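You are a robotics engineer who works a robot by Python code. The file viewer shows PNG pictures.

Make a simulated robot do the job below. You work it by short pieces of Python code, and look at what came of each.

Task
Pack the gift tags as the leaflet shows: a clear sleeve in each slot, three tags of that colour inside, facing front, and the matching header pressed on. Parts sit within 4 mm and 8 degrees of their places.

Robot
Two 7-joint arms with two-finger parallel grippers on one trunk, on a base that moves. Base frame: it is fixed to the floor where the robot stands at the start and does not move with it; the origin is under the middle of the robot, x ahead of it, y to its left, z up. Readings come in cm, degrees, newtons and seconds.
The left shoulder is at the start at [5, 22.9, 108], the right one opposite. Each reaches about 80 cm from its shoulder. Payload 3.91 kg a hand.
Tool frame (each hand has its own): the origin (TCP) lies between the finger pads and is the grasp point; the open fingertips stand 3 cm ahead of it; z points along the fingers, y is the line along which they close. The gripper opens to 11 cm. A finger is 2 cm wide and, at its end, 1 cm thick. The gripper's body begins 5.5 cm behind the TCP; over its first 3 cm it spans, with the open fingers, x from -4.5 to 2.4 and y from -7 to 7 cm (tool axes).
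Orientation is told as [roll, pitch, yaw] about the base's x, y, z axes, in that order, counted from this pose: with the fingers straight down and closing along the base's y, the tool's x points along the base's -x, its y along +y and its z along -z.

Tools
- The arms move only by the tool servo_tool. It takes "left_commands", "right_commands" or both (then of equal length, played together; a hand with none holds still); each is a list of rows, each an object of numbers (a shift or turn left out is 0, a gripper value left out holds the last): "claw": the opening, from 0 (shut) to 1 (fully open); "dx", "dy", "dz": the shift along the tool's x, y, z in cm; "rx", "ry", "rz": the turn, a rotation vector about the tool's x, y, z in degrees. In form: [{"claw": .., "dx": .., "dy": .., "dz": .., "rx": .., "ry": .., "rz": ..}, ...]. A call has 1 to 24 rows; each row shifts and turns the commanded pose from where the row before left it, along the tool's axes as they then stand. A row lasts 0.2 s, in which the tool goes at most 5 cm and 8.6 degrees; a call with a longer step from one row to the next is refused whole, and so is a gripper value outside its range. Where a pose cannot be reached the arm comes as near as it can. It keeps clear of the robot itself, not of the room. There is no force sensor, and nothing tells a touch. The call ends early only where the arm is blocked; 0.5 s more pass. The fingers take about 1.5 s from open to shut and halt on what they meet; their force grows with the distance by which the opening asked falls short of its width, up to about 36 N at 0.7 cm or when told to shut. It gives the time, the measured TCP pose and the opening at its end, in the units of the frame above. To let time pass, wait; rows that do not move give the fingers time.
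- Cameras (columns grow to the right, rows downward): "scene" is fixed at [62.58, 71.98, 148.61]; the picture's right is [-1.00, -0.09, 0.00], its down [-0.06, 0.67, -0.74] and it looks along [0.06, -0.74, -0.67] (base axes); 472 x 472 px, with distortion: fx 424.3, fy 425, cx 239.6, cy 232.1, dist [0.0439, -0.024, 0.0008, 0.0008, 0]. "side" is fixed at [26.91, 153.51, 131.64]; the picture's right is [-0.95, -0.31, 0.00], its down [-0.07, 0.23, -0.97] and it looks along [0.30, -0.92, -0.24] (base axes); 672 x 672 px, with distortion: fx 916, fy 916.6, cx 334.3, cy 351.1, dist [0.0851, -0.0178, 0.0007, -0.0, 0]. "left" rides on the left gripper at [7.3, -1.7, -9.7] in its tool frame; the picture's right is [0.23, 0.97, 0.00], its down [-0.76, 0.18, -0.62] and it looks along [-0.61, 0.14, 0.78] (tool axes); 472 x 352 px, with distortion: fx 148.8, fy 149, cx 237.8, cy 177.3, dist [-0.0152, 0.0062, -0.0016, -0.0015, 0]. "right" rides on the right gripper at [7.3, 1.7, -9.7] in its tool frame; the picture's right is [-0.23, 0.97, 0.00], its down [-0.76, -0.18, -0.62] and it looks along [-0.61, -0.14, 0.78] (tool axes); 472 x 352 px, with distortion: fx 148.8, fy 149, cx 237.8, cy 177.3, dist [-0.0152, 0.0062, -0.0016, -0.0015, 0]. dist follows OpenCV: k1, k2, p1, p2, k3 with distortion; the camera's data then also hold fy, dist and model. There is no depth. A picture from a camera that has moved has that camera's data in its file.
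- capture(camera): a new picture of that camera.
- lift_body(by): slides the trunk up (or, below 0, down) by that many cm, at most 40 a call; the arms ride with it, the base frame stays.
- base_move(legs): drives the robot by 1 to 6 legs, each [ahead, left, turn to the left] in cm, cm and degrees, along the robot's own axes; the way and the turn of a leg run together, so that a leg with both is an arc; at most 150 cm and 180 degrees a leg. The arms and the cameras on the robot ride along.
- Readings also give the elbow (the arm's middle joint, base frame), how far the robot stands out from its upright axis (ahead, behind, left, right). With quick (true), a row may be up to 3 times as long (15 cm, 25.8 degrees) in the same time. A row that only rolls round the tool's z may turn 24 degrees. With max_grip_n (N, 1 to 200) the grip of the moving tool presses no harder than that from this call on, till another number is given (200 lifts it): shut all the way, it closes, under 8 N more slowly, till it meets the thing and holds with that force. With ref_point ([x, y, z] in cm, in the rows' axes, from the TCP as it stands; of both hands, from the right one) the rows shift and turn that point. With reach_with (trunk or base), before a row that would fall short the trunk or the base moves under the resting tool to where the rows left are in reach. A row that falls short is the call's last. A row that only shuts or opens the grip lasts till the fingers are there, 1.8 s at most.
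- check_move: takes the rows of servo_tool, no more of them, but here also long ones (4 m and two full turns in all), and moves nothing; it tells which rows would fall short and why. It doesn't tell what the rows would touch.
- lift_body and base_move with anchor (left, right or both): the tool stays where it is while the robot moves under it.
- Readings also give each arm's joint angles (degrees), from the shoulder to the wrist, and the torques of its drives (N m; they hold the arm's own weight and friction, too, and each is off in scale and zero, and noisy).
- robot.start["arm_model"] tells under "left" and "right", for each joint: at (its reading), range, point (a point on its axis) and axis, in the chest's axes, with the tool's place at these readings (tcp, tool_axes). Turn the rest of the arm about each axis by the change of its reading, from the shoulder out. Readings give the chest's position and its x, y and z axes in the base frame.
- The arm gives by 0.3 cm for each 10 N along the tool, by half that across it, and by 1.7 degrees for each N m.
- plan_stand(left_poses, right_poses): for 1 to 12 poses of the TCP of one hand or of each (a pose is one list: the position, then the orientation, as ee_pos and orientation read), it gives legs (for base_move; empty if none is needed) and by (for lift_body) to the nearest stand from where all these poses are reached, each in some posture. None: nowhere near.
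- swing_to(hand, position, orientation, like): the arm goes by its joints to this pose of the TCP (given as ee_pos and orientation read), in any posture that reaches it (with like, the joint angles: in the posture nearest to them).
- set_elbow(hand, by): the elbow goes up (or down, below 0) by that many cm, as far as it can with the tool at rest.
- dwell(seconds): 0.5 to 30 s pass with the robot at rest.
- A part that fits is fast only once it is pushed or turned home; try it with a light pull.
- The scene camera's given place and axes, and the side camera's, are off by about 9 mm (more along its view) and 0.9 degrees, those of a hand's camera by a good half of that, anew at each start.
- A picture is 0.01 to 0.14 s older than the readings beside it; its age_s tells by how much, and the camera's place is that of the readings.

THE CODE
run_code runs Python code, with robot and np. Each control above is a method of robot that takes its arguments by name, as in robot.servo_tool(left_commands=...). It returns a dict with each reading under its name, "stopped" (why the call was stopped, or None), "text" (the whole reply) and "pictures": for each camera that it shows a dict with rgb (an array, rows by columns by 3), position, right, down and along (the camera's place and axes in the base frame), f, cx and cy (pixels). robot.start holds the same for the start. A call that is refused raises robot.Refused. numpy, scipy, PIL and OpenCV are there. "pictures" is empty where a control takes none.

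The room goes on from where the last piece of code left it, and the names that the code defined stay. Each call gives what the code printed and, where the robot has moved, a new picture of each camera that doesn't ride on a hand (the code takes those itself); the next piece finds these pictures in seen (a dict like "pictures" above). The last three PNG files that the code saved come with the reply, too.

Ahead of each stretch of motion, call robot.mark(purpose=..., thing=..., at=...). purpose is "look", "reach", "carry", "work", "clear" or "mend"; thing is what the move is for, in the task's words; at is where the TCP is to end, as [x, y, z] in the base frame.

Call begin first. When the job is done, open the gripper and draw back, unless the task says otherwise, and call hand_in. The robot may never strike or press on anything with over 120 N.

Request:
begin()

```text
The code runs in /workdir/runs/start0.
time_s: 0.0
left_ee_pos: [38.54, 15.74, 111.26]
left_orientation: [0.1, 0.0, 0.1]
left_finger_gap: 11.0
left_joint angles: [125.8, 40.5, -92.9, 103.5, -58.4, 103.0, -113.9]
left_joint torques: [11.73, -2.44, 6.35, -2.45, 0.03, -0.06, -0.05]
left_elbow: [25.09, 41.47, 122.49]
right_ee_pos: [39.37, -13.53, 107.33]
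right_orientation: [0.0, 0.0, 0.0]
right_finger_gap: 11.02
right_joint angles: [99.9, 35.3, -67.3, 105.7, -73.2, 114.6, -104.2]
right_joint torques: [12.49, -0.41, 4.76, -1.42, 0.07, 0.0, 0.0]
right_elbow: [30.82, -39.57, 113.35]
trunk travel left (down, up): [-30.0, 20.3]
robot x, y, heading: [0.01, -0.03, 0.2]
stands out: [43.9, 29.5, 47.6, 46.0]
chest position: [0.01, -0.07, 108.04]
chest axes: [[1.0, 0.0, 0.0], [0.0, 1.0, 0.0], [0.0, 0.0, 1.0]]
at 0 s; pictures: scene, side
```

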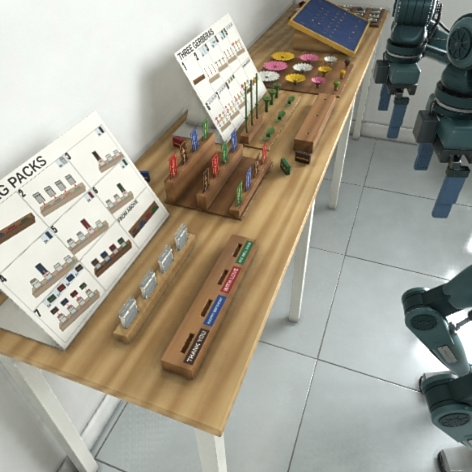

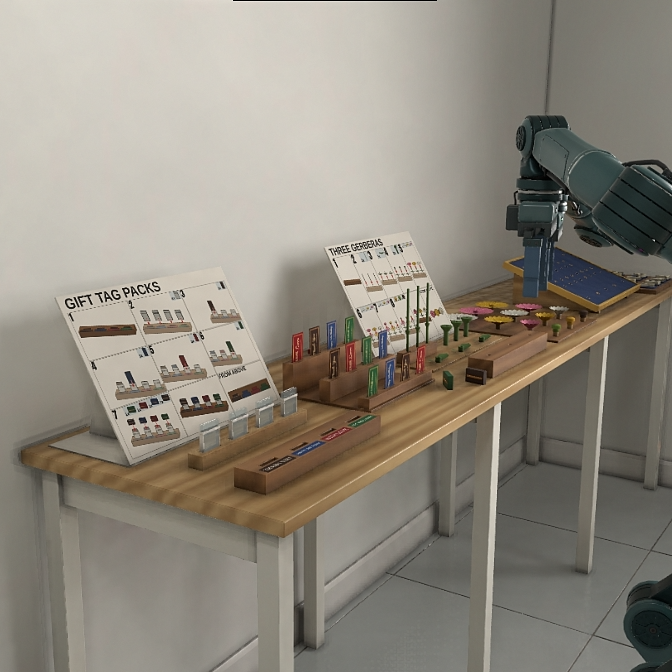

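```python
import cv2, os
from PIL import Image
print(os.getcwd())
print(robot.start.keys())
for k,v in robot.start.items():
    if k not in('pictures','text'): print(k,v)
P=robot.start['pictures']
for k,v in P.items(): print(k,{a:b for a,b in v.items() if a!='rgb'})
def save(rgb,name,box=None,s=1):
    im=Image.fromarray(rgb)
    if box: im=im.crop(box)
    if s!=1: im=im.resize((int(im.width*s),int(im.height*s)),Image.BICUBIC)
    im.save(name)
save(P['scene']['rgb'],'a.png',(0,90,330,420),4)
save(P['side']['rgb'],'b.png',(40,250,520,520),3)
l=robot.capture(camera='left');r=robot.capture(camera='right')
print(l.keys(), {a:b for a,b in l['pictures']['left'].items() if a!='rgb'})
save(np.vstack([l['pictures']['left']['rgb'],r['pictures']['right']['rgb']]),'c.png',None,2)
```

```text
/workdir/runs/start0
dict_keys(['stopped', 'text', 'time_s', 'left_ee_pos', 'left_orientation', 'left_finger_gap', 'left_joint angles', 'left_joint torques', 'left_elbow', 'right_ee_pos', 'right_orientation', 'right_finger_gap', 'right_joint angles', 'right_joint torques', 'right_elbow', 'trunk travel left (down, up)', 'robot x, y, heading', 'stands out', 'chest position', 'chest axes', 'pictures', 'arm_model'])
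stopped None
time_s 0.0
left_ee_pos [38.54, 15.74, 111.26]
left_orientation [0.1, 0.0, 0.1]
left_finger_gap 11.0
left_joint angles [125.8, 40.5, -92.9, 103.5, -58.4, 103.0, -113.9]
left_joint torques [11.73, -2.44, 6.35, -2.45, 0.03, -0.06, -0.05]
left_elbow [25.09, 41.47, 122.49]
right_ee_pos [39.37, -13.53, 107.33]
right_orientation [0.0, 0.0, 0.0]
right_finger_gap 11.02
right_joint angles [99.9, 35.3, -67.3, 105.7, -73.2, 114.6, -104.2]
right_joint torques [12.49, -0.41, 4.76, -1.42, 0.07, 0.0, 0.0]
right_elbow [30.82, -39.57, 113.35]
trunk travel left (down, up) [-30.0, 20.3]
robot x, y, heading [0.01, -0.03, 0.2]
stands out [43.9, 29.5, 47.6, 46.0]
chest position [0.01, -0.07, 108.04]
chest axes [[1.0, 0.0, 0.0], [0.0, 1.0, 0.0], [0.0, 0.0, 1.0]]
arm_model {'left': {'at': [125.75, 40.51, -92.85, 103.47, -58.38, 103.0, -113.93], 'range': [[-66.0, 170.0], [-23.0, 147.0], [-147.0, 147.0], [2.0, 144.0], [-164.0, 164.0], [-115.0, 115.0], [-172.0, 172.0]], 'point': [[5.0, 16.46, 0.0], [5.0, 22.9, 0.0], [10.74, 28.94, 4.13], [25.24, 41.52, 14.45], [30.5, 33.89, 17.64], [38.6, 15.74, 22.25], [38.6, 15.73, 16.75]], 'axis': [[0.0, -1.0, 0.0], [-0.5843, 0.0, 0.8116], [-0.617, -0.6496, -0.4442], [0.5573, 0.0378, -0.8294], [-0.3966, 0.8898, -0.2259], [0.9133, 0.4072, 0.0002], [-0.0005, 0.0008, 1.0]], 'slides': [False, False, False, False, False, False, False], 'tcp': [38.61, 15.72, 3.25], 'tool_axes': [[-1.0, -0.0018, -0.0005], [-0.0018, 1.0, -0.0008], [0.0005, -0.0008, -1.0]]}, 'right': {'at': [99.88, 35.27, -67.31, 105.7, -73.17, 114.57, -104.23], 'range': [[-66.0, 170.0], [-23.0, 147.0], [-147.0, 147.0], [2.0, 144.0], [-164.0, 164.0], [-115.0, 115.0], [-172.0, 172.0]], 'point': [[5.0, -16.46, 0.0], [5.0, -22.9, 0.0], [12.48, -28.27, 1.3], [30.85, -39.29, 5.29], [34.8, -31.54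, 9.81], [39.37, -13.55, 18.29], [39.36, -13.55, 12.79]], 'axis': [[0.0, -1.0, 0.0], [0.1717, 0.0, -0.9852], [0.8044, -0.5774, 0.1402], [-0.3778, -0.3149, 0.8707], [0.2239, 0.8814, 0.4159], [-0.9693, 0.2458, 0.0009], [-0.0009, 0.0003, -1.0]], 'slides': [False, False, False, False, False, False, False], 'tcp': [39.35, -13.55, -0.71], 'tool_axes': [[-1.0, 0.0, 0.0009], [0.0, 1.0, 0.0003], [-0.0009, 0.0003, -1.0]]}}
scene {'position': array([ 62.58,  71.98, 148.61]), 'right': array([-0.9963, -0.0858,  0.    ]), 'down': array([-0.0579,  0.6715, -0.7387]), 'along': array([ 0.0634, -0.736 , -0.674 ]), 'f': 424.3, 'cx': 239.6, 'cy': 232.1, 'fy': 425.0, 'dist': array([ 0.0439, -0.024 ,  0.0008,  0.0008,  0.    ]), 'model': 'radial', 'age_s': 0.04}
right {'position': array([ 32.07, -11.73, 117.06]), 'right': array([ 0.2272,  0.9738, -0.001 ]), 'down': array([ 0.763 , -0.1774,  0.6215]), 'along': array([ 0.6051, -0.142 , -0.7834]), 'f': 148.8, 'cx': 237.8, 'cy': 177.3, 'fy': 149.0, 'dist': array([-0.0152,  0.0062, -0.0016, -0.0015,  0.    ]), 'model': 'radial', 'age_s': 0.049}
left {'position': array([ 31.3 ,  14.07, 120.96]), 'right': array([-0.2293,  0.9733, -0.0023]), 'down': array([0.7606, 0.1806, 0.6235]), 'along': array([ 0.6074,  0.1412, -0.7818]), 'f': 148.8, 'cx': 237.8, 'cy': 177.3, 'fy': 149.0, 'dist': array([-0.0152,  0.0062, -0.0016, -0.0015,  0.    ]), 'model': 'radial', 'age_s': 0.025}
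side {'position': array([ 26.91, 153.51, 131.64]), 'right': array([-0.9509, -0.3095,  0.    ]), 'down': array([-0.0737,  0.2265, -0.9712]), 'along': array([ 0.3006, -0.9235, -0.2382]), 'f': 916.0, 'cx': 334.3, 'cy': 351.1, 'fy': 916.6, 'dist': array([ 0.0851, -0.0178,  0.0007, -0.    ,  0.    ]), 'model': 'radial', 'age_s': 0.029}
dict_keys(['stopped', 'text', 'taken', 'pictures']) {'position': array([ 31.3 ,  14.07, 120.96]), 'right': array([-0.2293,  0.9733, -0.0023]), 'down': array([0.7606, 0.1806, 0.6235]), 'along': array([ 0.6074,  0.1412, -0.7818]), 'f': 148.8, 'cx': 237.8, 'cy': 177.3, 'fy': 149.0, 'dist': array([-0.0152,  0.0062, -0.0016, -0.0015,  0.    ]), 'model': 'radial', 'age_s': 0.025}
at 0 s; pictures: a.png, b.png, c.png
```

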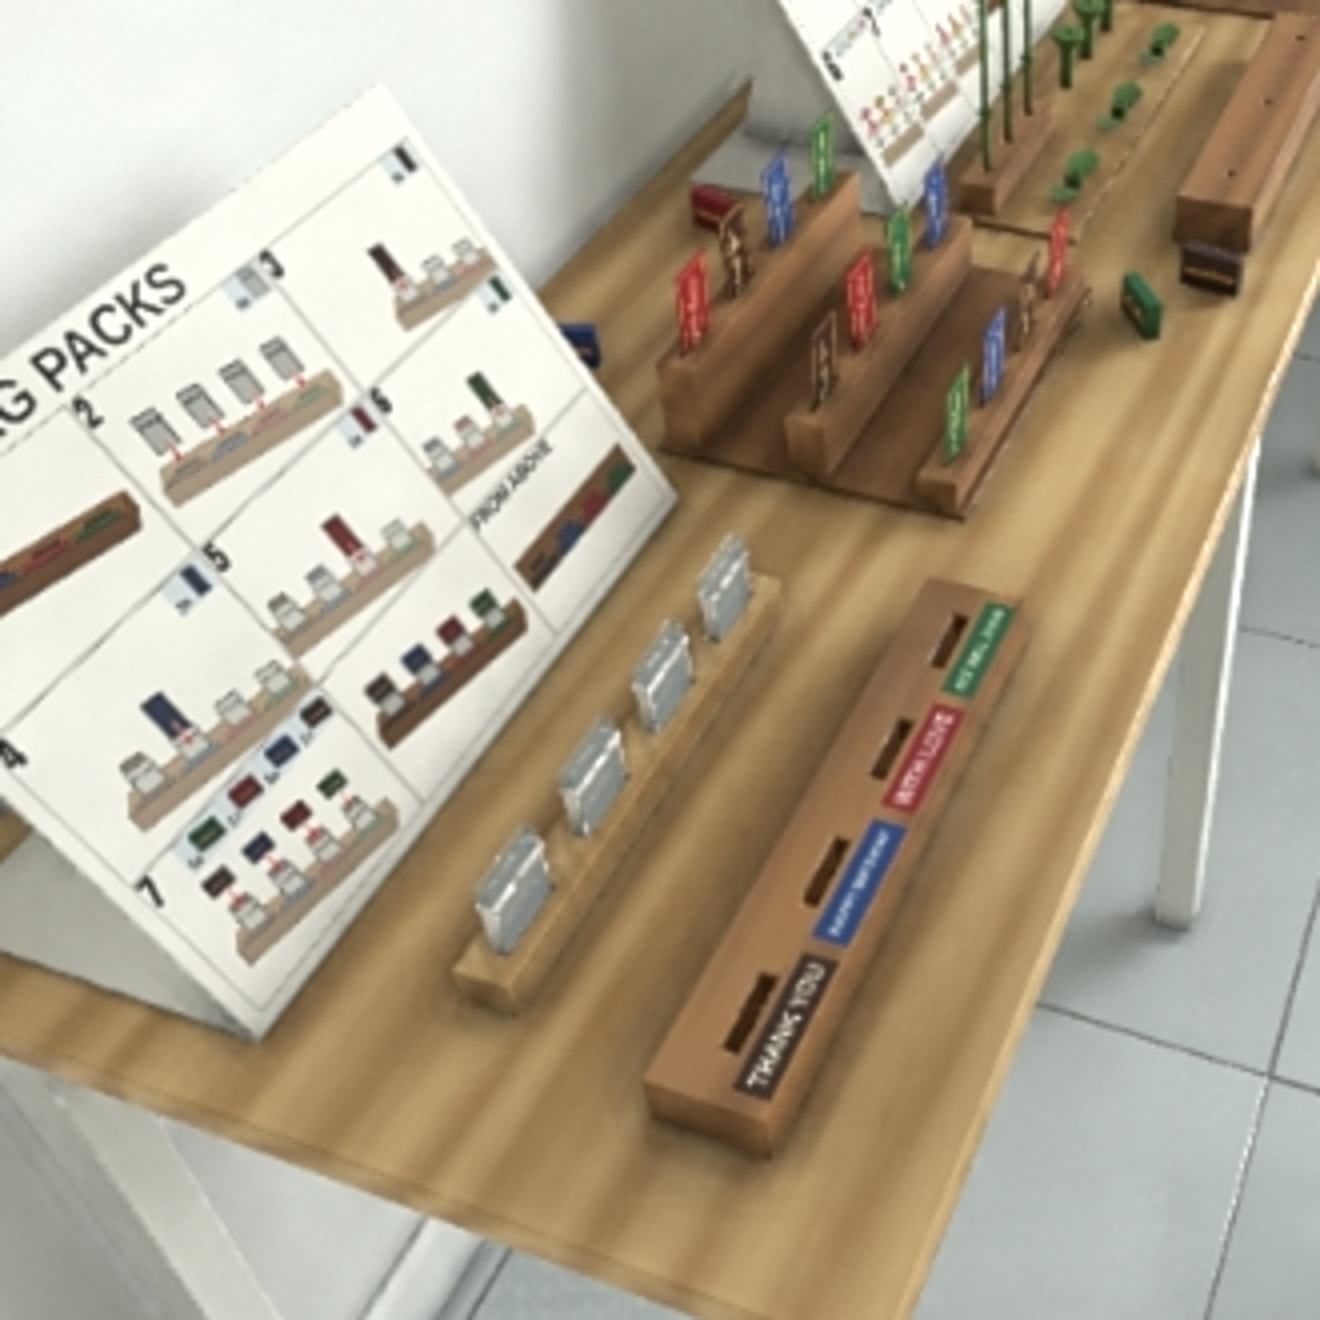

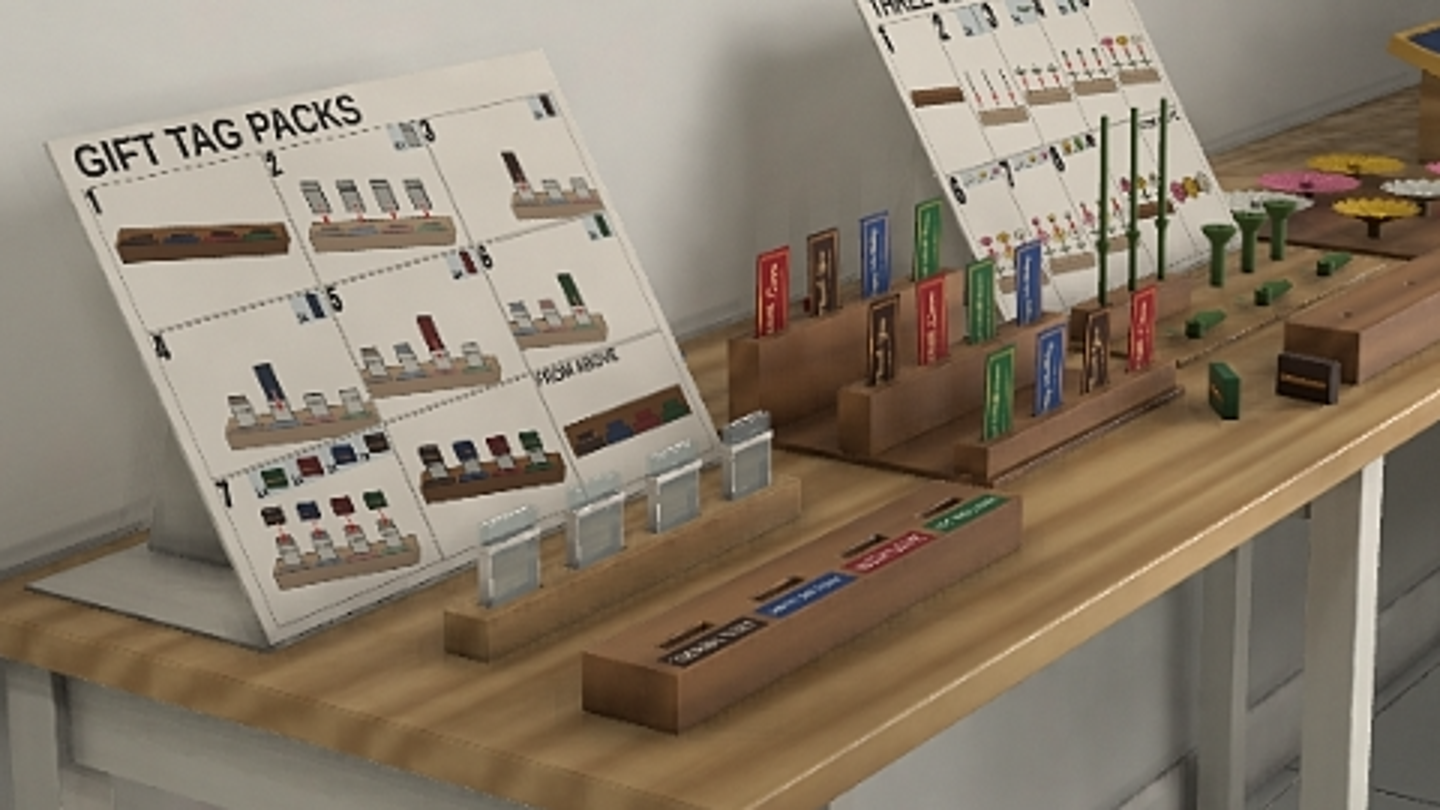

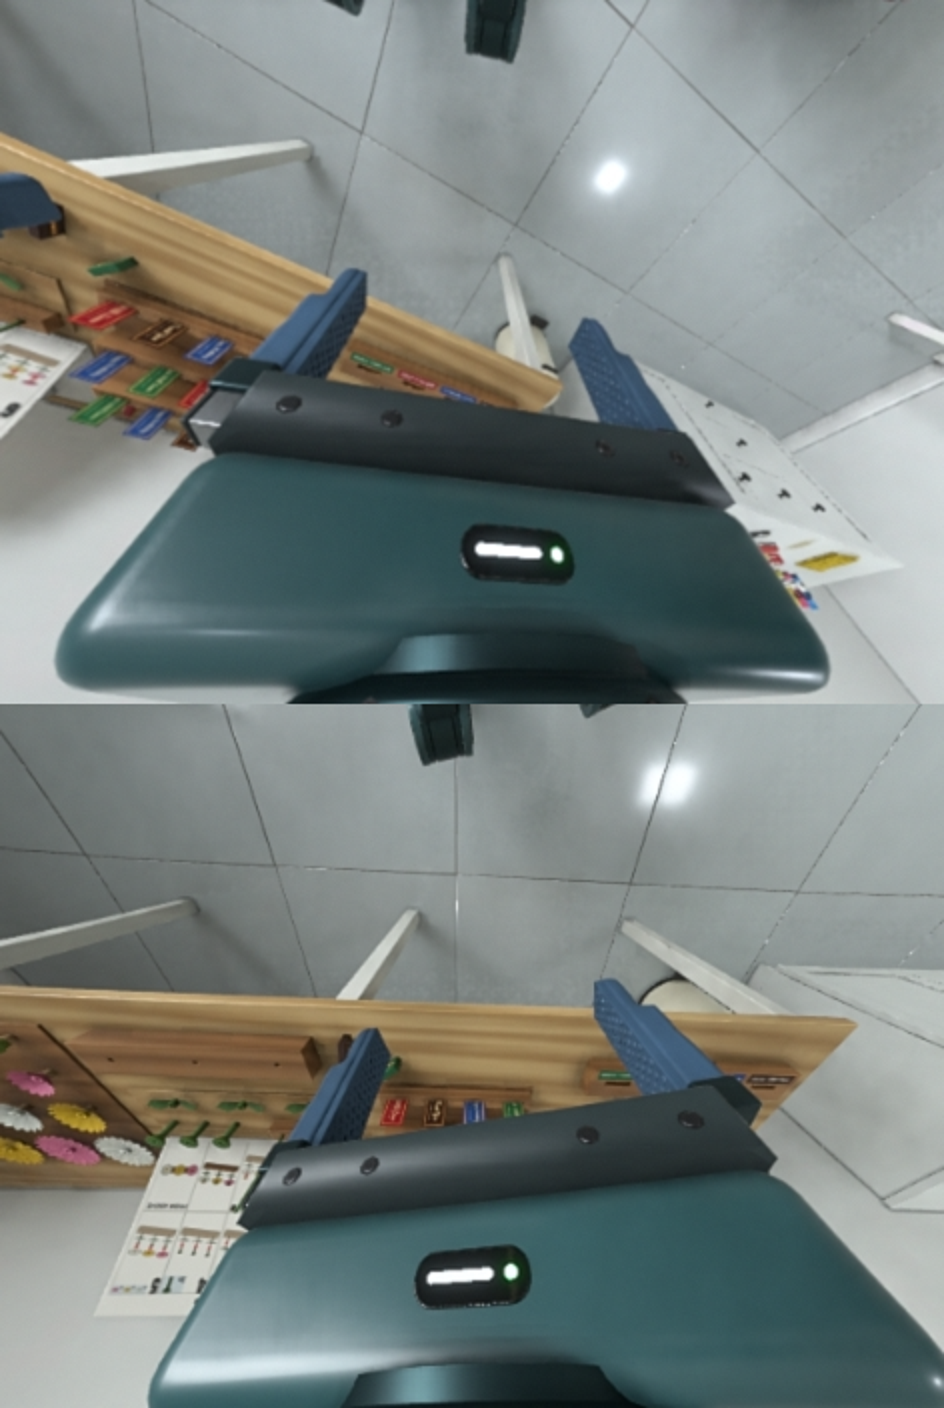

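```python
S0=P['scene'];D0=P['side'];L0=l['pictures']['left'];R0=r['pictures']['right']
def Kmat(c): return np.array([[c['f'],0,c['cx']],[0,c['fy'],c['cy']],[0,0,1.]])
def Rc(c): return np.array([c['right'],c['down'],c['along']])
def ray(c,uv):
    n=cv2.undistortPoints(np.array([[uv]],float),Kmat(c),np.array(c['dist'],float)).ravel()
    d=Rc(c).T@np.array([n[0],n[1],1]); return d/np.linalg.norm(d)
def proj(c,p):
    p=np.atleast_2d(np.array(p,float)); q=(p-c['position'])@Rc(c).T
    uv,_=cv2.projectPoints(q,np.zeros(3),np.zeros(3),Kmat(c),np.array(c['dist'],float)); return uv.reshape(-1,2)
def onz(c,uv,z):
    d=ray(c,uv); return c['position']+d*(z-c['position'][2])/d[2]
def tri(obs):
    A=np.zeros((3,3));b=np.zeros(3)
    for c,uv in obs:
        d=ray(c,uv);M=np.eye(3)-np.outer(d,d);A+=M;b+=M@c['position']
    p=np.linalg.solve(A,b)
    return p,[np.round(proj(c,p)[0]-uv,1) for c,uv in obs]
np.set_printoptions(precision=2,suppress=True,linewidth=160)
def a2s(u,v): return ((u+.5)/4-.5,(v+.5)/4-.5+90)
def b2d(u,v): return ((u+.5)/3-.5+40,(v+.5)/3-.5+250)
pts={'blk_top_FL':((772,1122),(680,678)),'blk_top_BL':((647,1082),(583,653)),'blk_top_FR':((1028,602),(1022,497)),'blk_bot_FL':((768,1157),(680,732)),
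'leaf_BL':((260,1040),(272,646)),'leaf_TR':((383,84),(541,49)),'slv_FL':((512,985),(488,627)),'slv_BL':((455,968),(444,611)),'slv_FR':((782,580),(801,479)),
'redtag_top':((695,255),(773,249)),'greenfront_top':((958,370),(1000,348)),'greenhead':((1140,290),(1224,370)),'blackhead':((1213,252),(1308,358))}
for k,(a,b) in pts.items():
    print(k,*tri([(S0,a2s(*a)),(D0,b2d(*b))]))
print(tri([(S0,(221,433)),(D0,(283,522))]))
save(D0['rgb'],'a.png',(45,255,295,475),6)
save(S0['rgb'],'b.png',(0,100,190,360),6)
save(D0['rgb'],'c.png',(270,300,510,420),6)
```

```text
blk_top_FL [74.92 35.01 81.52] [array([-6.1,  2.2]), array([ 7.3, -0.8])]
blk_top_BL [80.72 33.58 81.57] [array([-6.3,  2. ]), array([ 7.4, -0.4])]
blk_top_FR [65.94  2.96 82.34] [array([-5.6,  2.7]), array([ 7.4, -2.7])]
blk_bot_FL [75.16 34.97 78.61] [array([-5.1,  1.8]), array([ 6.2, -0.6])]
leaf_BL [99.99 31.05 78.61] [array([-6.4,  1.3]), array([7. , 0.8])]
leaf_TR [103.33 -12.45 104.62] [array([-6.7,  1.1]), array([ 7.3, -0.2])]
slv_FL [88.6  28.25 80.1 ] [array([-6.2,  1.7]), array([ 7.2, -0. ])]
slv_BL [91.4  27.78 80.49] [array([-6.3,  1.6]), array([7.2, 0.2])]
slv_FR [80.41  1.09 81.3 ] [array([-5.8,  2.2]), array([ 7.5, -1.6])]
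redtag_top [ 88.32 -16.56  91.59] [array([-6.7,  2.6]), array([ 8.5, -2.1])]
greenfront_top [ 71.28 -11.52  87.49] [array([-5.7,  2.9]), array([ 7.5, -3. ])]
greenhead [ 60.01 -28.13  82.89] [array([-4.8,  3.1]), array([ 6.6, -3.6])]
blackhead [ 54.97 -32.88  83.1 ] [array([-4.9,  3.4]), array([ 6.8, -4.2])]
(array([68.96, 43.83, 78.8 ]), [array([-6.1,  2.4]), array([ 7.4, -1. ])])
at 0 s; pictures: a.png, b.png, c.png
```

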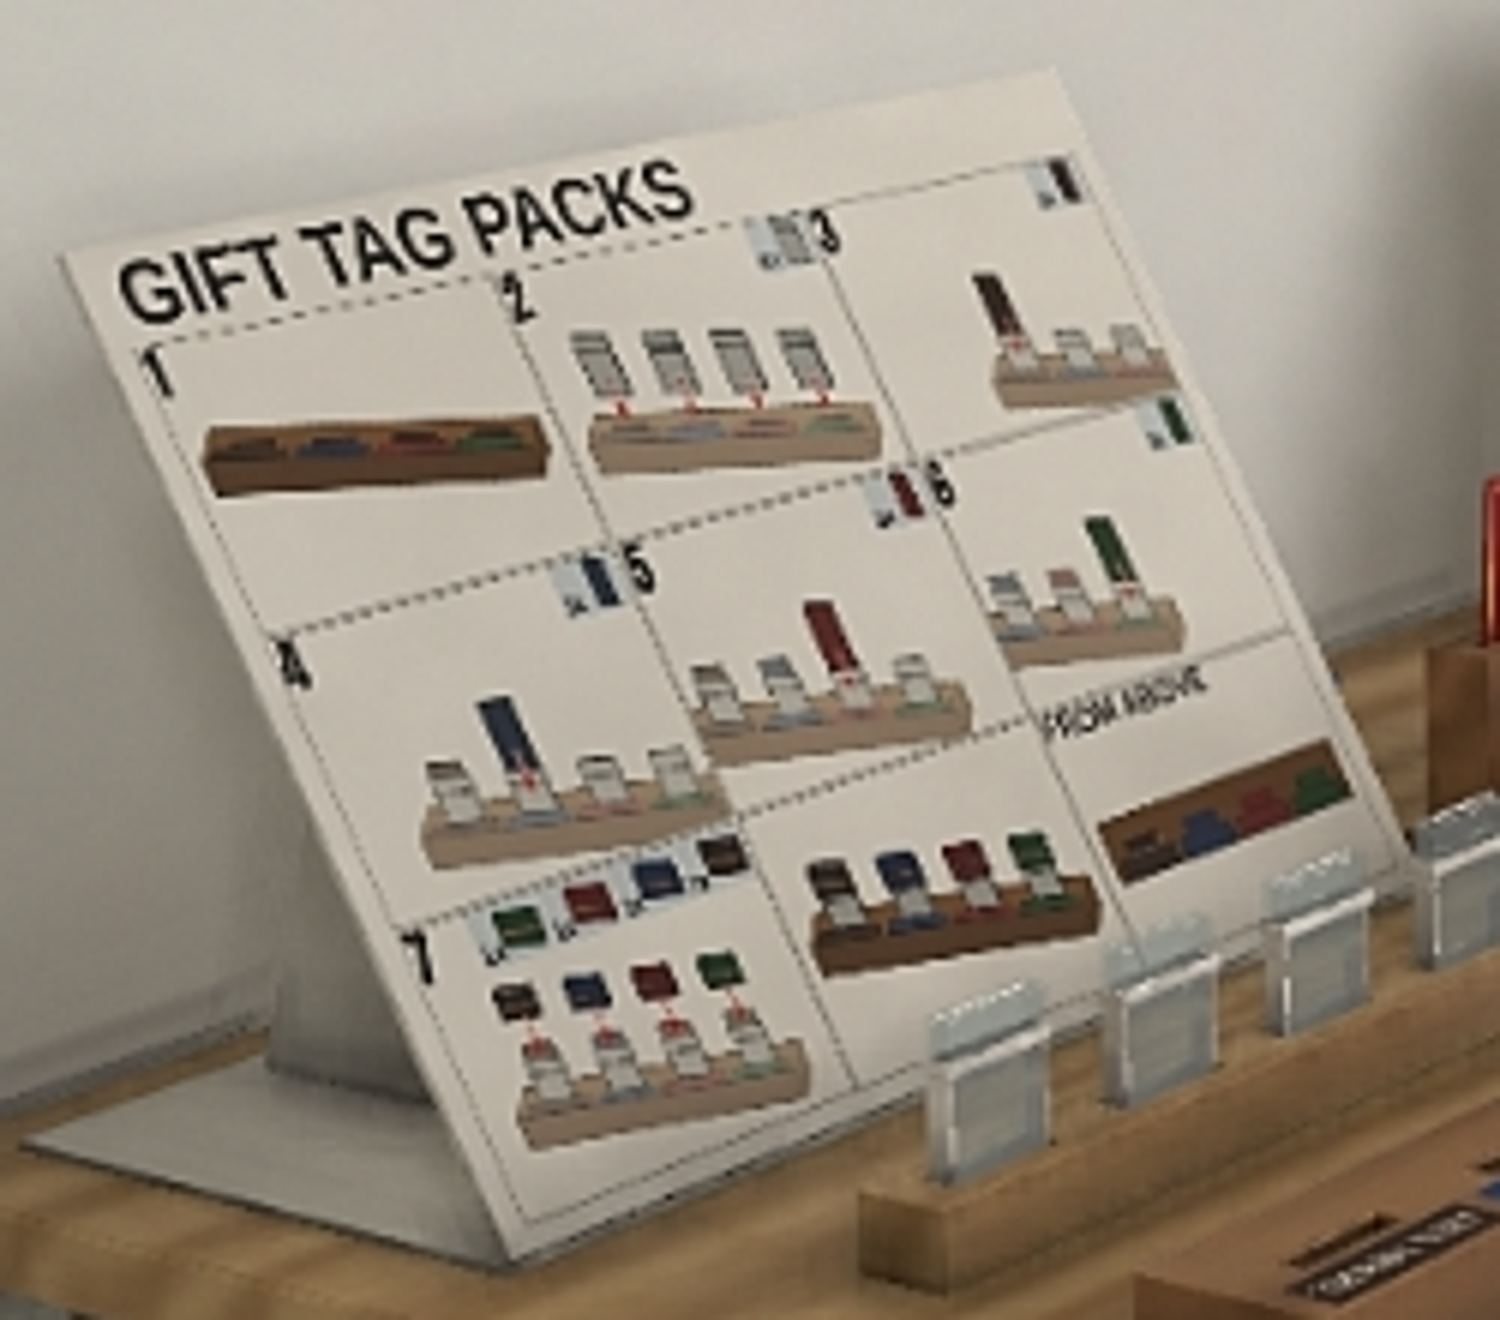

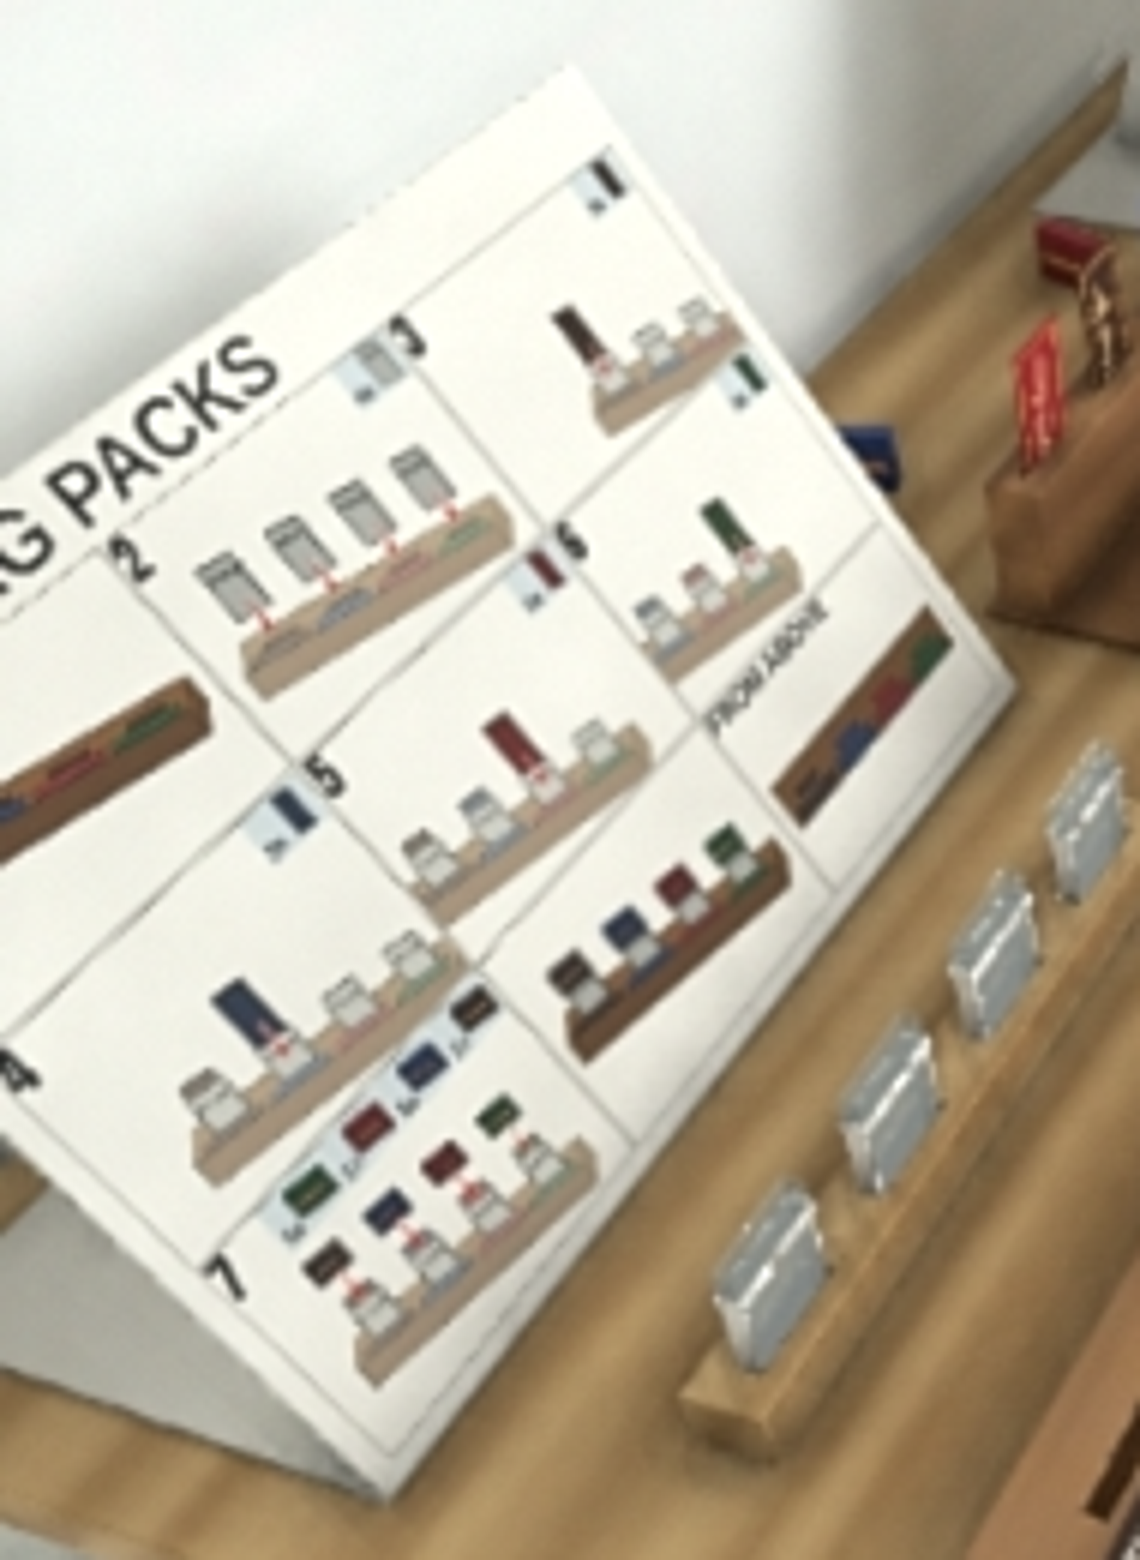

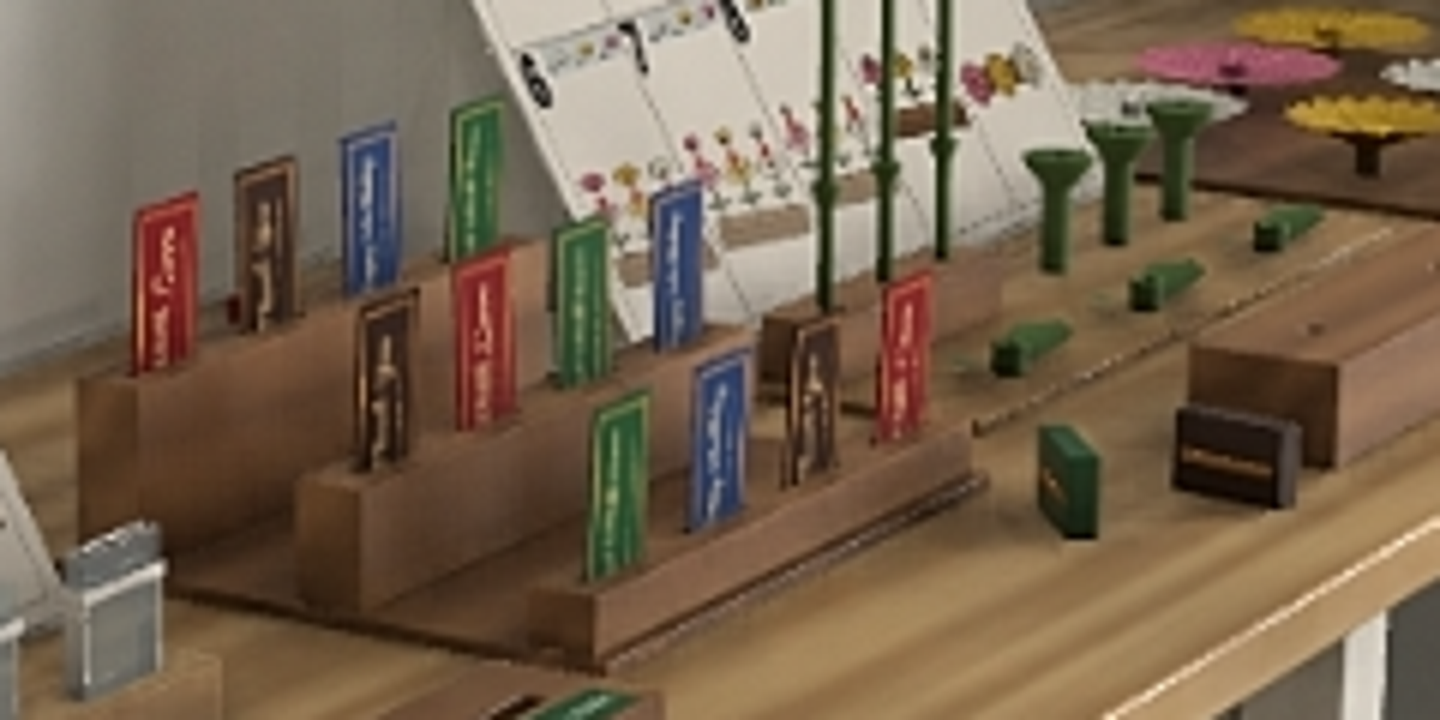

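```python
th=np.radians(-15.6); U=np.array([np.cos(th),np.sin(th),0]);V=np.array([-np.sin(th),np.cos(th),0]);Z=np.array([0,0,1.])
def uvz(p): p=np.array(p);return np.array([p@U,p@V,p[2]])
def xyz(q): return q[0]*U+q[1]*V+q[2]*Z
print('leg',uvz(onz(S0,(294,319),0)),uvz(onz(R0,(207,(912-704)/2),0)),uvz(onz(L0,(153,75),0)))
print('legL',uvz(onz(R0,(313,(922-704)/2),0)),uvz(onz(L0,(252,128),0)))
print('wheel',onz(L0,(246,30),8),onz(R0,(220,30),8))
print('red',uvz(onz(S0,a2s(715,200),81)),'blue',uvz(onz(S0,a2s(580,330),81)))
print('green',uvz(onz(S0,a2s(1140,290),81)),'black',uvz(onz(S0,a2s(1213,252),81)))
for k,(a,b) in pts.items(): print(k,uvz(tri([(S0,a2s(*a)),(D0,b2d(*b))])[0]))
print('knee',tri([(S0,(405,300)),(D0,(626,605))]))
save(S0['rgb'],'a.png',(340,0,472,472),3)
save(R0['rgb'],'b.png',(130,140,430,260),5)
save(L0['rgb'],'c.png',(0,80,260,240),5)
```

```text
leg [ 57.35 -23.42   0.  ] [ 60.34 -23.92   0.  ] [ 61.55 -24.16   0.  ]
legL [60.17 54.07 -0.  ] [59.95 53.53  0.  ]
wheel [18.33 15.46  8.  ] [ 18.12 -18.09   8.  ]
red [ 99.52 -16.31  81.  ] blue [100.4    2.83  81.  ]
green [ 65.23 -15.74  81.  ] black [ 61.57 -22.51  81.  ]
blk_top_FL [62.74 53.86 81.52]
blk_top_BL [68.72 54.05 81.57]
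blk_top_FR [62.72 20.58 82.34]
blk_bot_FL [62.98 53.9  78.61]
leaf_BL [87.96 56.8  78.61]
leaf_TR [102.88  15.79 104.62]
slv_FL [77.74 51.03 80.1 ]
slv_BL [80.56 51.34 80.49]
slv_FR [77.16 22.67 81.3 ]
redtag_top [89.52  7.8  91.59]
greenfront_top [71.75  8.07 87.49]
greenhead [ 65.36 -10.96  82.89]
blackhead [ 61.79 -16.88  83.1 ]
knee (array([ 22.07, -12.03,  46.35]), [array([-6.7,  3.9]), array([10.6, -6.3])])
at 0 s; pictures: a.png, b.png, c.png
```

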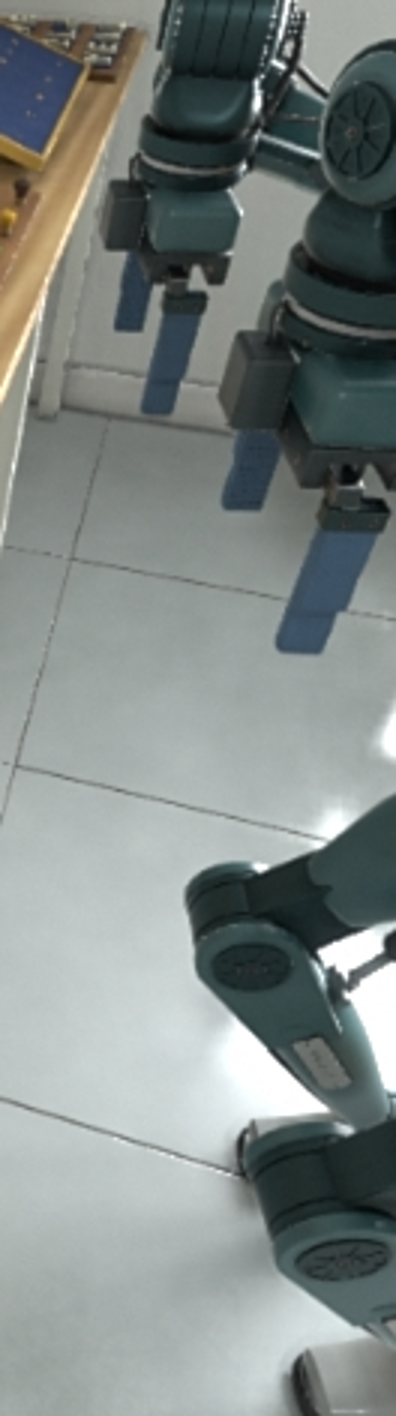

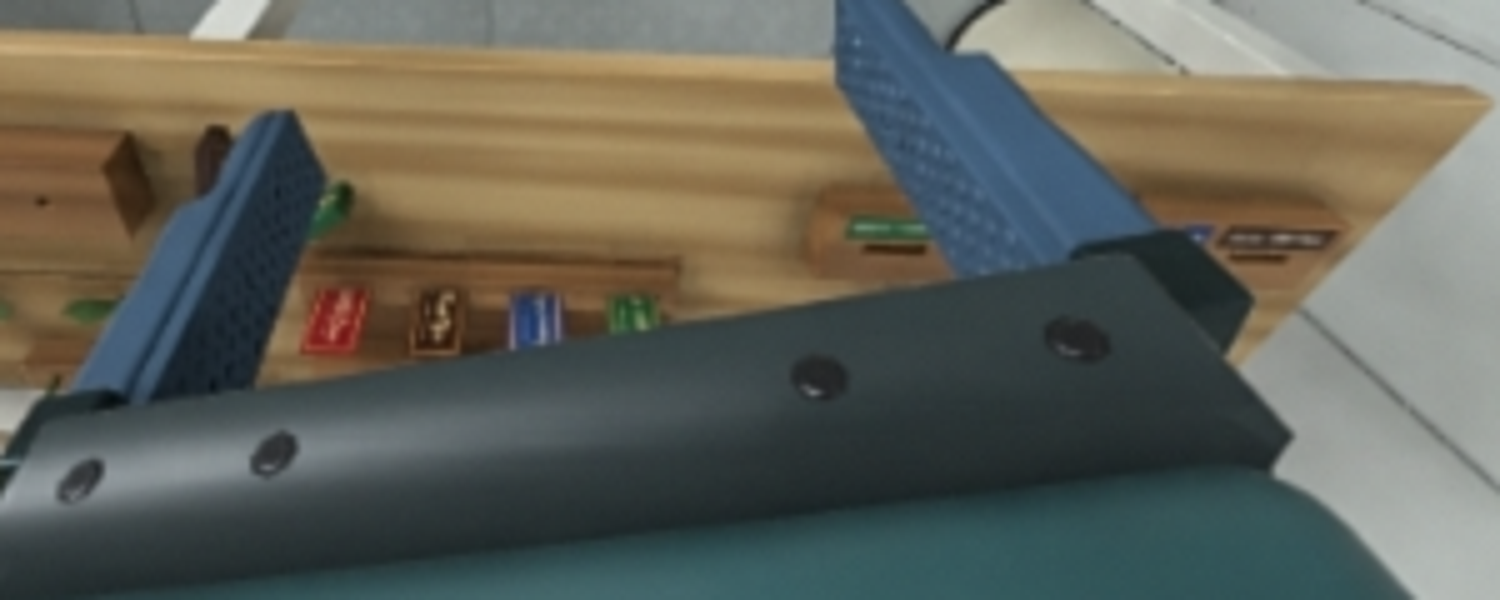

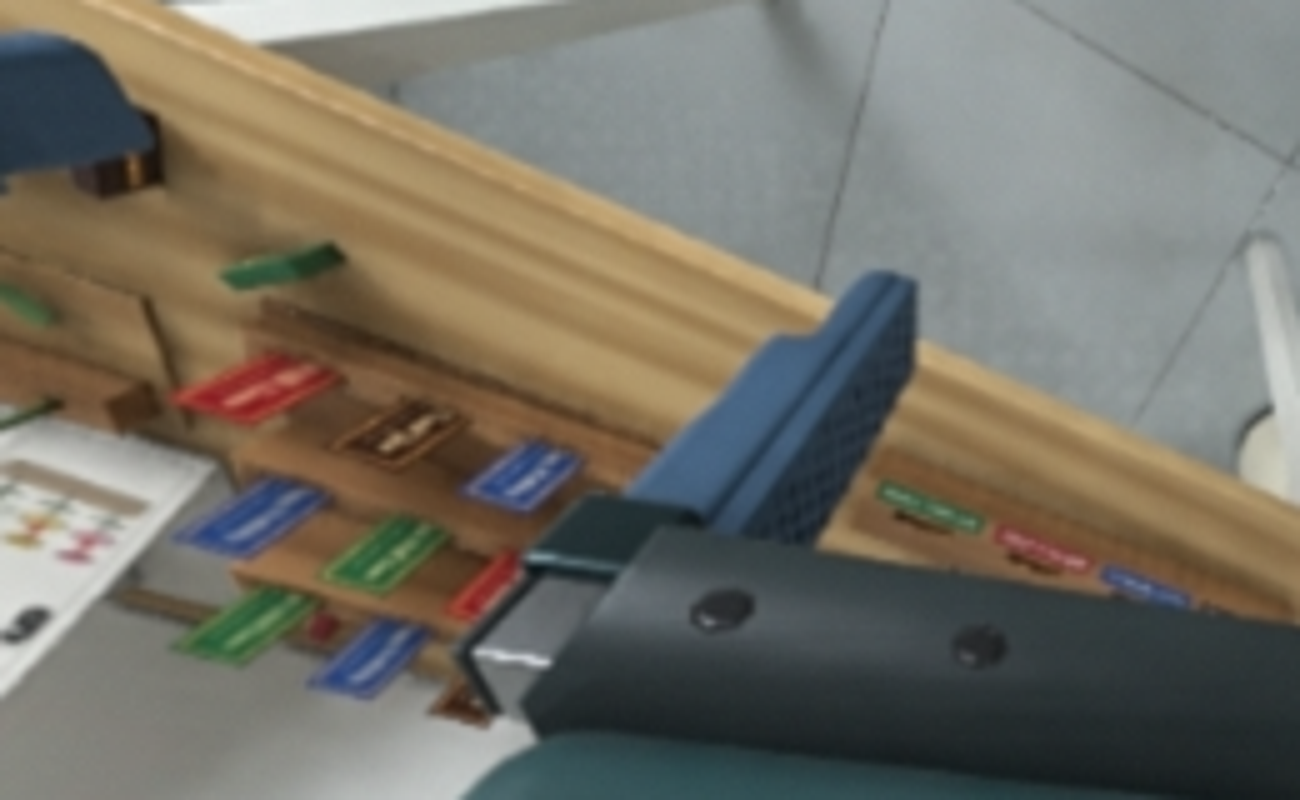

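```python
from scipy.spatial.transform import Rotation as Rot
from scipy.optimize import least_squares
AM=robot.start['arm_model']
RD=np.diag([-1.,1,-1])
def Rori(o): return Rot.from_euler('xyz',o,degrees=True).as_matrix()@RD
def ori(R): return Rot.from_matrix(R@RD.T).as_euler('xyz',degrees=True)
def fk(h,q):
    m=AM[h];R=np.eye(3);t=np.zeros(3);el=None
    for i in range(7):
        Ri=Rot.from_rotvec(np.array(m['axis'][i])*np.radians(q[i]-m['at'][i])).as_matrix();p=np.array(m['point'][i])
        if i==3: el=R@p+t
        t=R@(p-Ri@p)+t;R=R@Ri
    return R@np.array(m['tcp'])+t,R@np.array(m['tool_axes']).T,el
def ik(h,p,R,q0=None):
    m=AM[h];rg=np.array(m['range']);q0=np.array(m['at']) if q0 is None else q0
    def f(q):
        a,b,_=fk(h,q);return np.r_[a-p,Rot.from_matrix(b@R.T).as_rotvec()*30,(q-q0)*0.0005]
    s=least_squares(f,np.clip(q0,rg[:,0]+4,rg[:,1]-4),bounds=(rg[:,0]+3,rg[:,1]-3));return s.x,np.linalg.norm(s.fun[:6])
T={'slv1':(79,47.5,86),'slv1up':(79,47.5,94),'slv4':(79,26,86),'slot1':(66.5,48.5,86),'slot1up':(66.5,48.5,97),'slot4':(66.5,26,87),'tagBL':(89.5,7,93),'tagBR':(89.5,-14,93),'tagBRup':(89.5,-14,102),'tagF':(71.7,-14,89),'red':(99.5,-13,83),'redup':(99.5,-13,99),'blue':(100,5,83),'black':(61.6,-21,83)}
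for (bu,bv,bz) in [(36,25,108),(36,25,114)]:
    print(bu,bv,bz)
    for k,t in T.items():
        q,e=ik('right',np.array(t)-[bu,bv,bz],Rori([0,0,-90]));print(' ',k,q.round(0),round(e,2),fk('right',q)[2]+[bu,bv,bz])
ps=[list(xyz(np.array(T[k],float)))+[0,0,-105.6] for k in ['slv1','slv1up','slot1','slot1up','tagBR','tagBRup','tagF']]
print(robot.plan_stand(right_poses=ps)['text'])
ps=[list(xyz(np.array(T[k],float)))+[0,0,-105.6] for k in ['slv1','slv1up','slot1','slot1up','tagBR','tagBRup','tagF','red','blue']]
print(robot.plan_stand(right_poses=ps)['text'])
```

```text
36 25 108
  slv1 [ 85. -20. -90.  57. -95.  85. -13.] 3.59 [ 69.35  14.59 105.72]
  slv1up [ 98. -20. -90.  57. -83.  88. -13.] 3.64 [ 69.2   14.59 111.72]
  slv4 [  78.   13.  -81.   93. -102.   97.  -12.] 0.0 [ 71.05  -2.82 101.85]
  slot1 [ 83. -20. -90.  78. -97.  88.   8.] 3.35 [ 69.24  14.59 104.66]
  slot1up [107. -20. -90.  77. -73.  85.   6.] 3.29 [ 68.15  14.59 116.47]
  slot4 [  74.   13.  -80.  118. -101.  102.   12.] 0.0 [ 70.56  -3.19 100.05]
  tagBL [ 87.  33. -78.  81. -94. 100. -43.] 0.0 [ 67.93 -13.35 107.08]
  tagBR [ 87.  54. -78.  74. -95.  99. -71.] 0.0 [ 60.83 -21.8  107.41]
  tagBRup [ 97.  51. -76.  68. -93. 110. -72.] 0.0 [ 61.92 -20.65 111.05]
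  tagF [ 83.  85. -82. 118. -90.  91. -57.] 0.0 [ 45.45 -28.64 107.69]
  red [ 83.  25. -85.  21. -94.  85. -94.] 0.0 [ 69.83  -8.99 104.75]
  redup [  99.   18.  -86.    8.  -96.  100. -101.] 0.1 [ 70.67  -5.58 113.08]
  blue [ 83.  14. -85.  35. -97.  86. -69.] 0.0 [ 71.3   -3.65 104.3 ]
  black [ 83. 108. -97. 125. -96.  78. -72.] 0.0 [ 33.12 -27.94 108.66]
36 25 114
  slv1 [  76.  -20.  -90.   56. -103.   83.  -14.] 3.82 [ 68.65  14.59 107.36]
  slv1up [ 88. -20. -90.  58. -92.  86. -12.] 3.56 [ 69.43  14.59 113.22]
  slv4 [  70.   12.  -82.   91. -109.   93.  -14.] 0.0 [ 69.98  -2.65 103.87]
  slot1 [  71.  -20.  -90.   76. -110.   89.    6.] 3.28 [ 67.82  14.59 104.52]
  slot1up [ 94. -20. -90.  79. -86.  86.   9.] 3.35 [ 69.36  14.59 116.18]
  slot4 [  62.   14.  -81.  116. -114.  103.    7.] 0.0 [ 68.2   -3.42 100.06]
  tagBL [ 81.  34. -79.  82. -98.  94. -43.] 0.0 [ 67.58 -13.49 110.09]
  tagBR [ 81.  54. -79.  74. -96.  92. -71.] 0.0 [ 60.51 -21.91 111.25]
  tagBRup [ 90.  53. -77.  72. -94. 103. -71.] 0.0 [ 61.13 -21.55 114.54]
  tagF [ 76.  84. -87. 117. -96.  81. -57.] 0.0 [ 45.86 -28.56 112.91]
  red [  78.   18.  -79.    8.  -98.   79. -101.] 0.4 [ 70.5   -5.52 107.94]
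  redup [ 93.  26. -85.  23. -95.  95. -93.] 0.0 [ 69.72  -9.61 115.61]
  blue [ 78.  10. -86.  27. -97.  80. -73.] 0.0 [ 71.17  -1.48 107.54]
  black [  77.  104. -104.  122. -102.   66.  -70.] 0.0 [ 35.45 -28.45 114.82]
legs: [[45.0, 15.0, 0.0]]
by: 0.0
legs: [[37.5, 7.5, 0.0], [0.0, 0.0, 30.0]]
by: 0.0
at 0 s; pictures: scene, side
```

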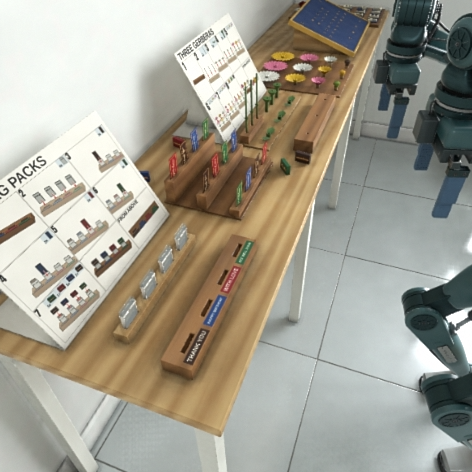

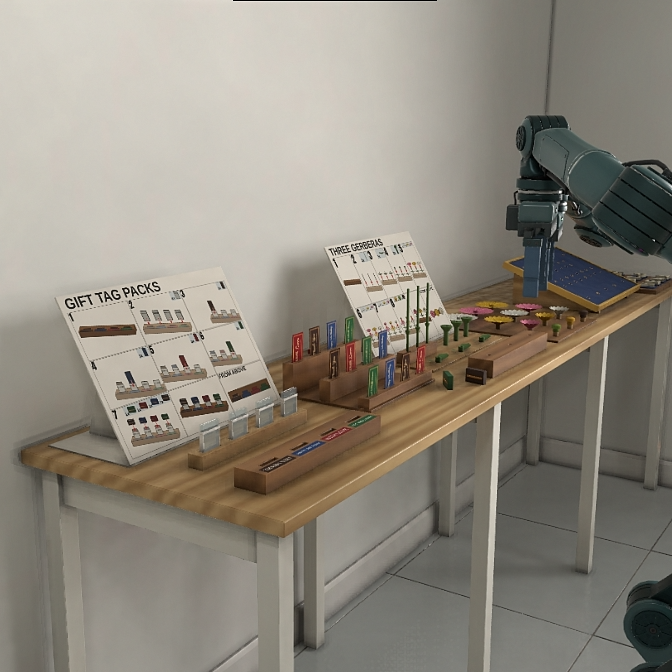

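```python
for (bu,bv,hd) in [(33,25,15.6),(32,24,22),(31,24,28)]:
    print(bu,bv,hd,xyz([bu,bv,0]))
    Rb=Rot.from_euler('z',hd,degrees=True).as_matrix()
    for k,t in T.items():
        q,e=ik('right',Rb.T@(np.array(t)-[bu,bv,108]),Rori([0,0,-90-hd]));print(' ',k,q.round(0),round(e,2),Rb@fk('right',q)[2]+[bu,bv,108])
for q in ([0,15,0,30,0,0,0],[-15,20,-20,70,0,0,0],[10,25,-30,60,-30,30,-60]):
    p,R,e=fk('left',q);print(p+[0,0,108],ori(R),e+[0,0,108])
```

```text
33 25 15.6 [38.51 15.2   0.  ]
  slv1 [ 83.  -8. -85.  56. -99.  91. -11.] 0.0 [ 71.43  18.41 104.61]
  slv1up [ 92.  -8. -83.  55. -92.  97. -11.] 0.0 [ 71.5   18.6  109.45]
  slv4 [  76.   33.  -77.  102. -101.   97.   -7.] 0.0 [ 73.41  -3.35 101.7 ]
  slot1 [  79.   -9.  -84.   79. -102.   96.   12.] 0.0 [ 70.83  18.86 102.42]
  slot1up [ 97.  -9. -83.  77. -85.  98.  13.] 0.0 [ 71.02  19.07 111.81]
  slot4 [  73.   32.  -77.  126. -100.  102.   17.] 0.0 [ 73.24  -2.75 100.34]
  tagBL [ 85.  56. -76.  91. -93. 100. -40.] 0.0 [ 68.87 -14.26 106.91]
  tagBR [ 86.  76. -78.  80. -92.  98. -71.] 0.0 [ 60.78 -21.83 107.79]
  tagBRup [ 97.  73. -74.  75. -94. 112. -72.] 0.0 [ 62.37 -20.67 109.89]
  tagF [ 89. 108. -89. 122. -90.  90. -61.] 0.0 [ 44.49 -26.77 108.19]
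  red [ 79.  53. -81.  41. -94.  85. -86.] 0.0 [ 69.55 -13.01 104.58]
  redup [ 99.  51. -82.  38. -98. 103. -88.] 0.0 [ 70.18 -12.03 111.42]
  blue [ 80.  41. -81.  53. -97.  87. -62.] 0.0 [ 72.56  -7.14 103.88]
  black [  90.  131. -103.  126.  -98.   80.  -79.] 0.0 [ 32.23 -24.46 107.4 ]
32 24 22 [37.28 14.51  0.  ]
  slv1 [  83.   -0.  -83.   61. -100.   92.   -8.] 0.0 [ 72.97  18.06 104.21]
  slv1up [ 91.  -0. -82.  60. -93.  98.  -8.] 0.0 [ 73.1   18.29 109.06]
  slv4 [  75.   40.  -77.  106. -100.   96.   -5.] 0.0 [ 74.56  -3.58 102.  ]
  slot1 [  78.   -3.  -82.   81. -103.   97.   14.] 0.0 [ 72.04  19.1  101.98]
  slot1up [ 96.  -3. -82.  80. -86.  99.  15.] 0.0 [ 72.35  19.38 111.36]
  slot4 [ 72.  38. -76. 128. -99. 101.  20.] 0.0 [ 74.57  -2.48 100.76]
  tagBL [ 85.  64. -76.  94. -92.  99. -39.] 0.0 [ 69.41 -14.82 107.14]
  tagBR [ 87.  85. -79.  83. -91.  98. -70.] 0.0 [ 60.84 -22.2  108.12]
  tagBRup [103.  81. -81.  78. -93. 112. -71.] 0.0 [ 62.5  -21.1  109.85]
  tagF [ 92. 117. -91. 124. -90.  91. -62.] 0.0 [ 44.32 -26.41 107.6 ]
  red [ 77.  63. -81.  48. -93.  85. -84.] 0.0 [ 69.61 -14.34 104.88]
  redup [  98.   61.  -80.   45. -100.  105.  -85.] 0.0 [ 70.35 -13.42 110.67]
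  blue [ 78.  50. -80.  59. -97.  87. -60.] 0.0 [ 73.14  -8.35 103.98]
  black [  93.  141. -103.  127.  -99.   82.  -82.] 0.0 [ 31.95 -23.4  106.34]
31 24 28 [36.31 14.78  0.  ]
  slv1 [  81.    9.  -81.   68. -101.   93.   -5.] 0.0 [ 74.62  17.79 103.62]
  slv1up [ 90.   9. -81.  67. -93.  99.  -4.] 0.0 [ 74.84  18.07 108.5 ]
  slv4 [ 75.  49. -76. 109. -99.  95.  -4.] 0.0 [ 75.14  -3.73 102.7 ]
  slot1 [  77.    6.  -80.   87. -104.   98.   17.] 0.0 [ 73.41  19.47 101.34]
  slot1up [ 95.   5. -81.  85. -86. 100.  18.] 0.0 [ 73.9   19.81 110.9 ]
  slot4 [ 72.  47. -76. 132. -98.  99.  21.] 0.0 [ 75.35  -2.4  101.63]
  tagBL [ 85.  74. -77.  97. -90.  99. -39.] 0.0 [ 69.19 -14.72 107.56]
  tagBR [ 88.  94. -81.  84. -91.  97. -72.] 0.0 [ 60.59 -21.38 108.32]
  tagBRup [ 14. 100.  -1.  79. -83. 104. -73.] 0.0 [ 61.14 -20.53 113.47]
  tagF [ 95. 126. -92. 123. -91.  93. -65.] 0.0 [ 43.68 -24.8  106.58]
  red [ 76.  72. -82.  50. -90.  83. -84.] 0.0 [ 69.66 -14.04 105.49]
  redup [  98.   70.  -78.   47. -101.  106.  -86.] 0.0 [ 70.48 -13.08 110.15]
  blue [ 77.  60. -80.  63. -95.  86. -59.] 0.0 [ 73.29  -8.58 104.41]
  black [  63.  144. -100.  125.  -86.   56.  -84.] 0.0 [ 36.52 -21.44 118.57]
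[29.77 42.16 36.1 ] [ 17.19 -28.89  -8.5 ] [ 7.   30.93 78.05]
[34.48 24.65 46.08] [ 18.98 -46.99 -39.21] [-0.79 32.86 79.15]
[50.98 19.26 59.67] [  76.45   20.57 -133.52] [11.66 35.1  80.21]
at 0 s; pictures: none, as the robot has not moved
```

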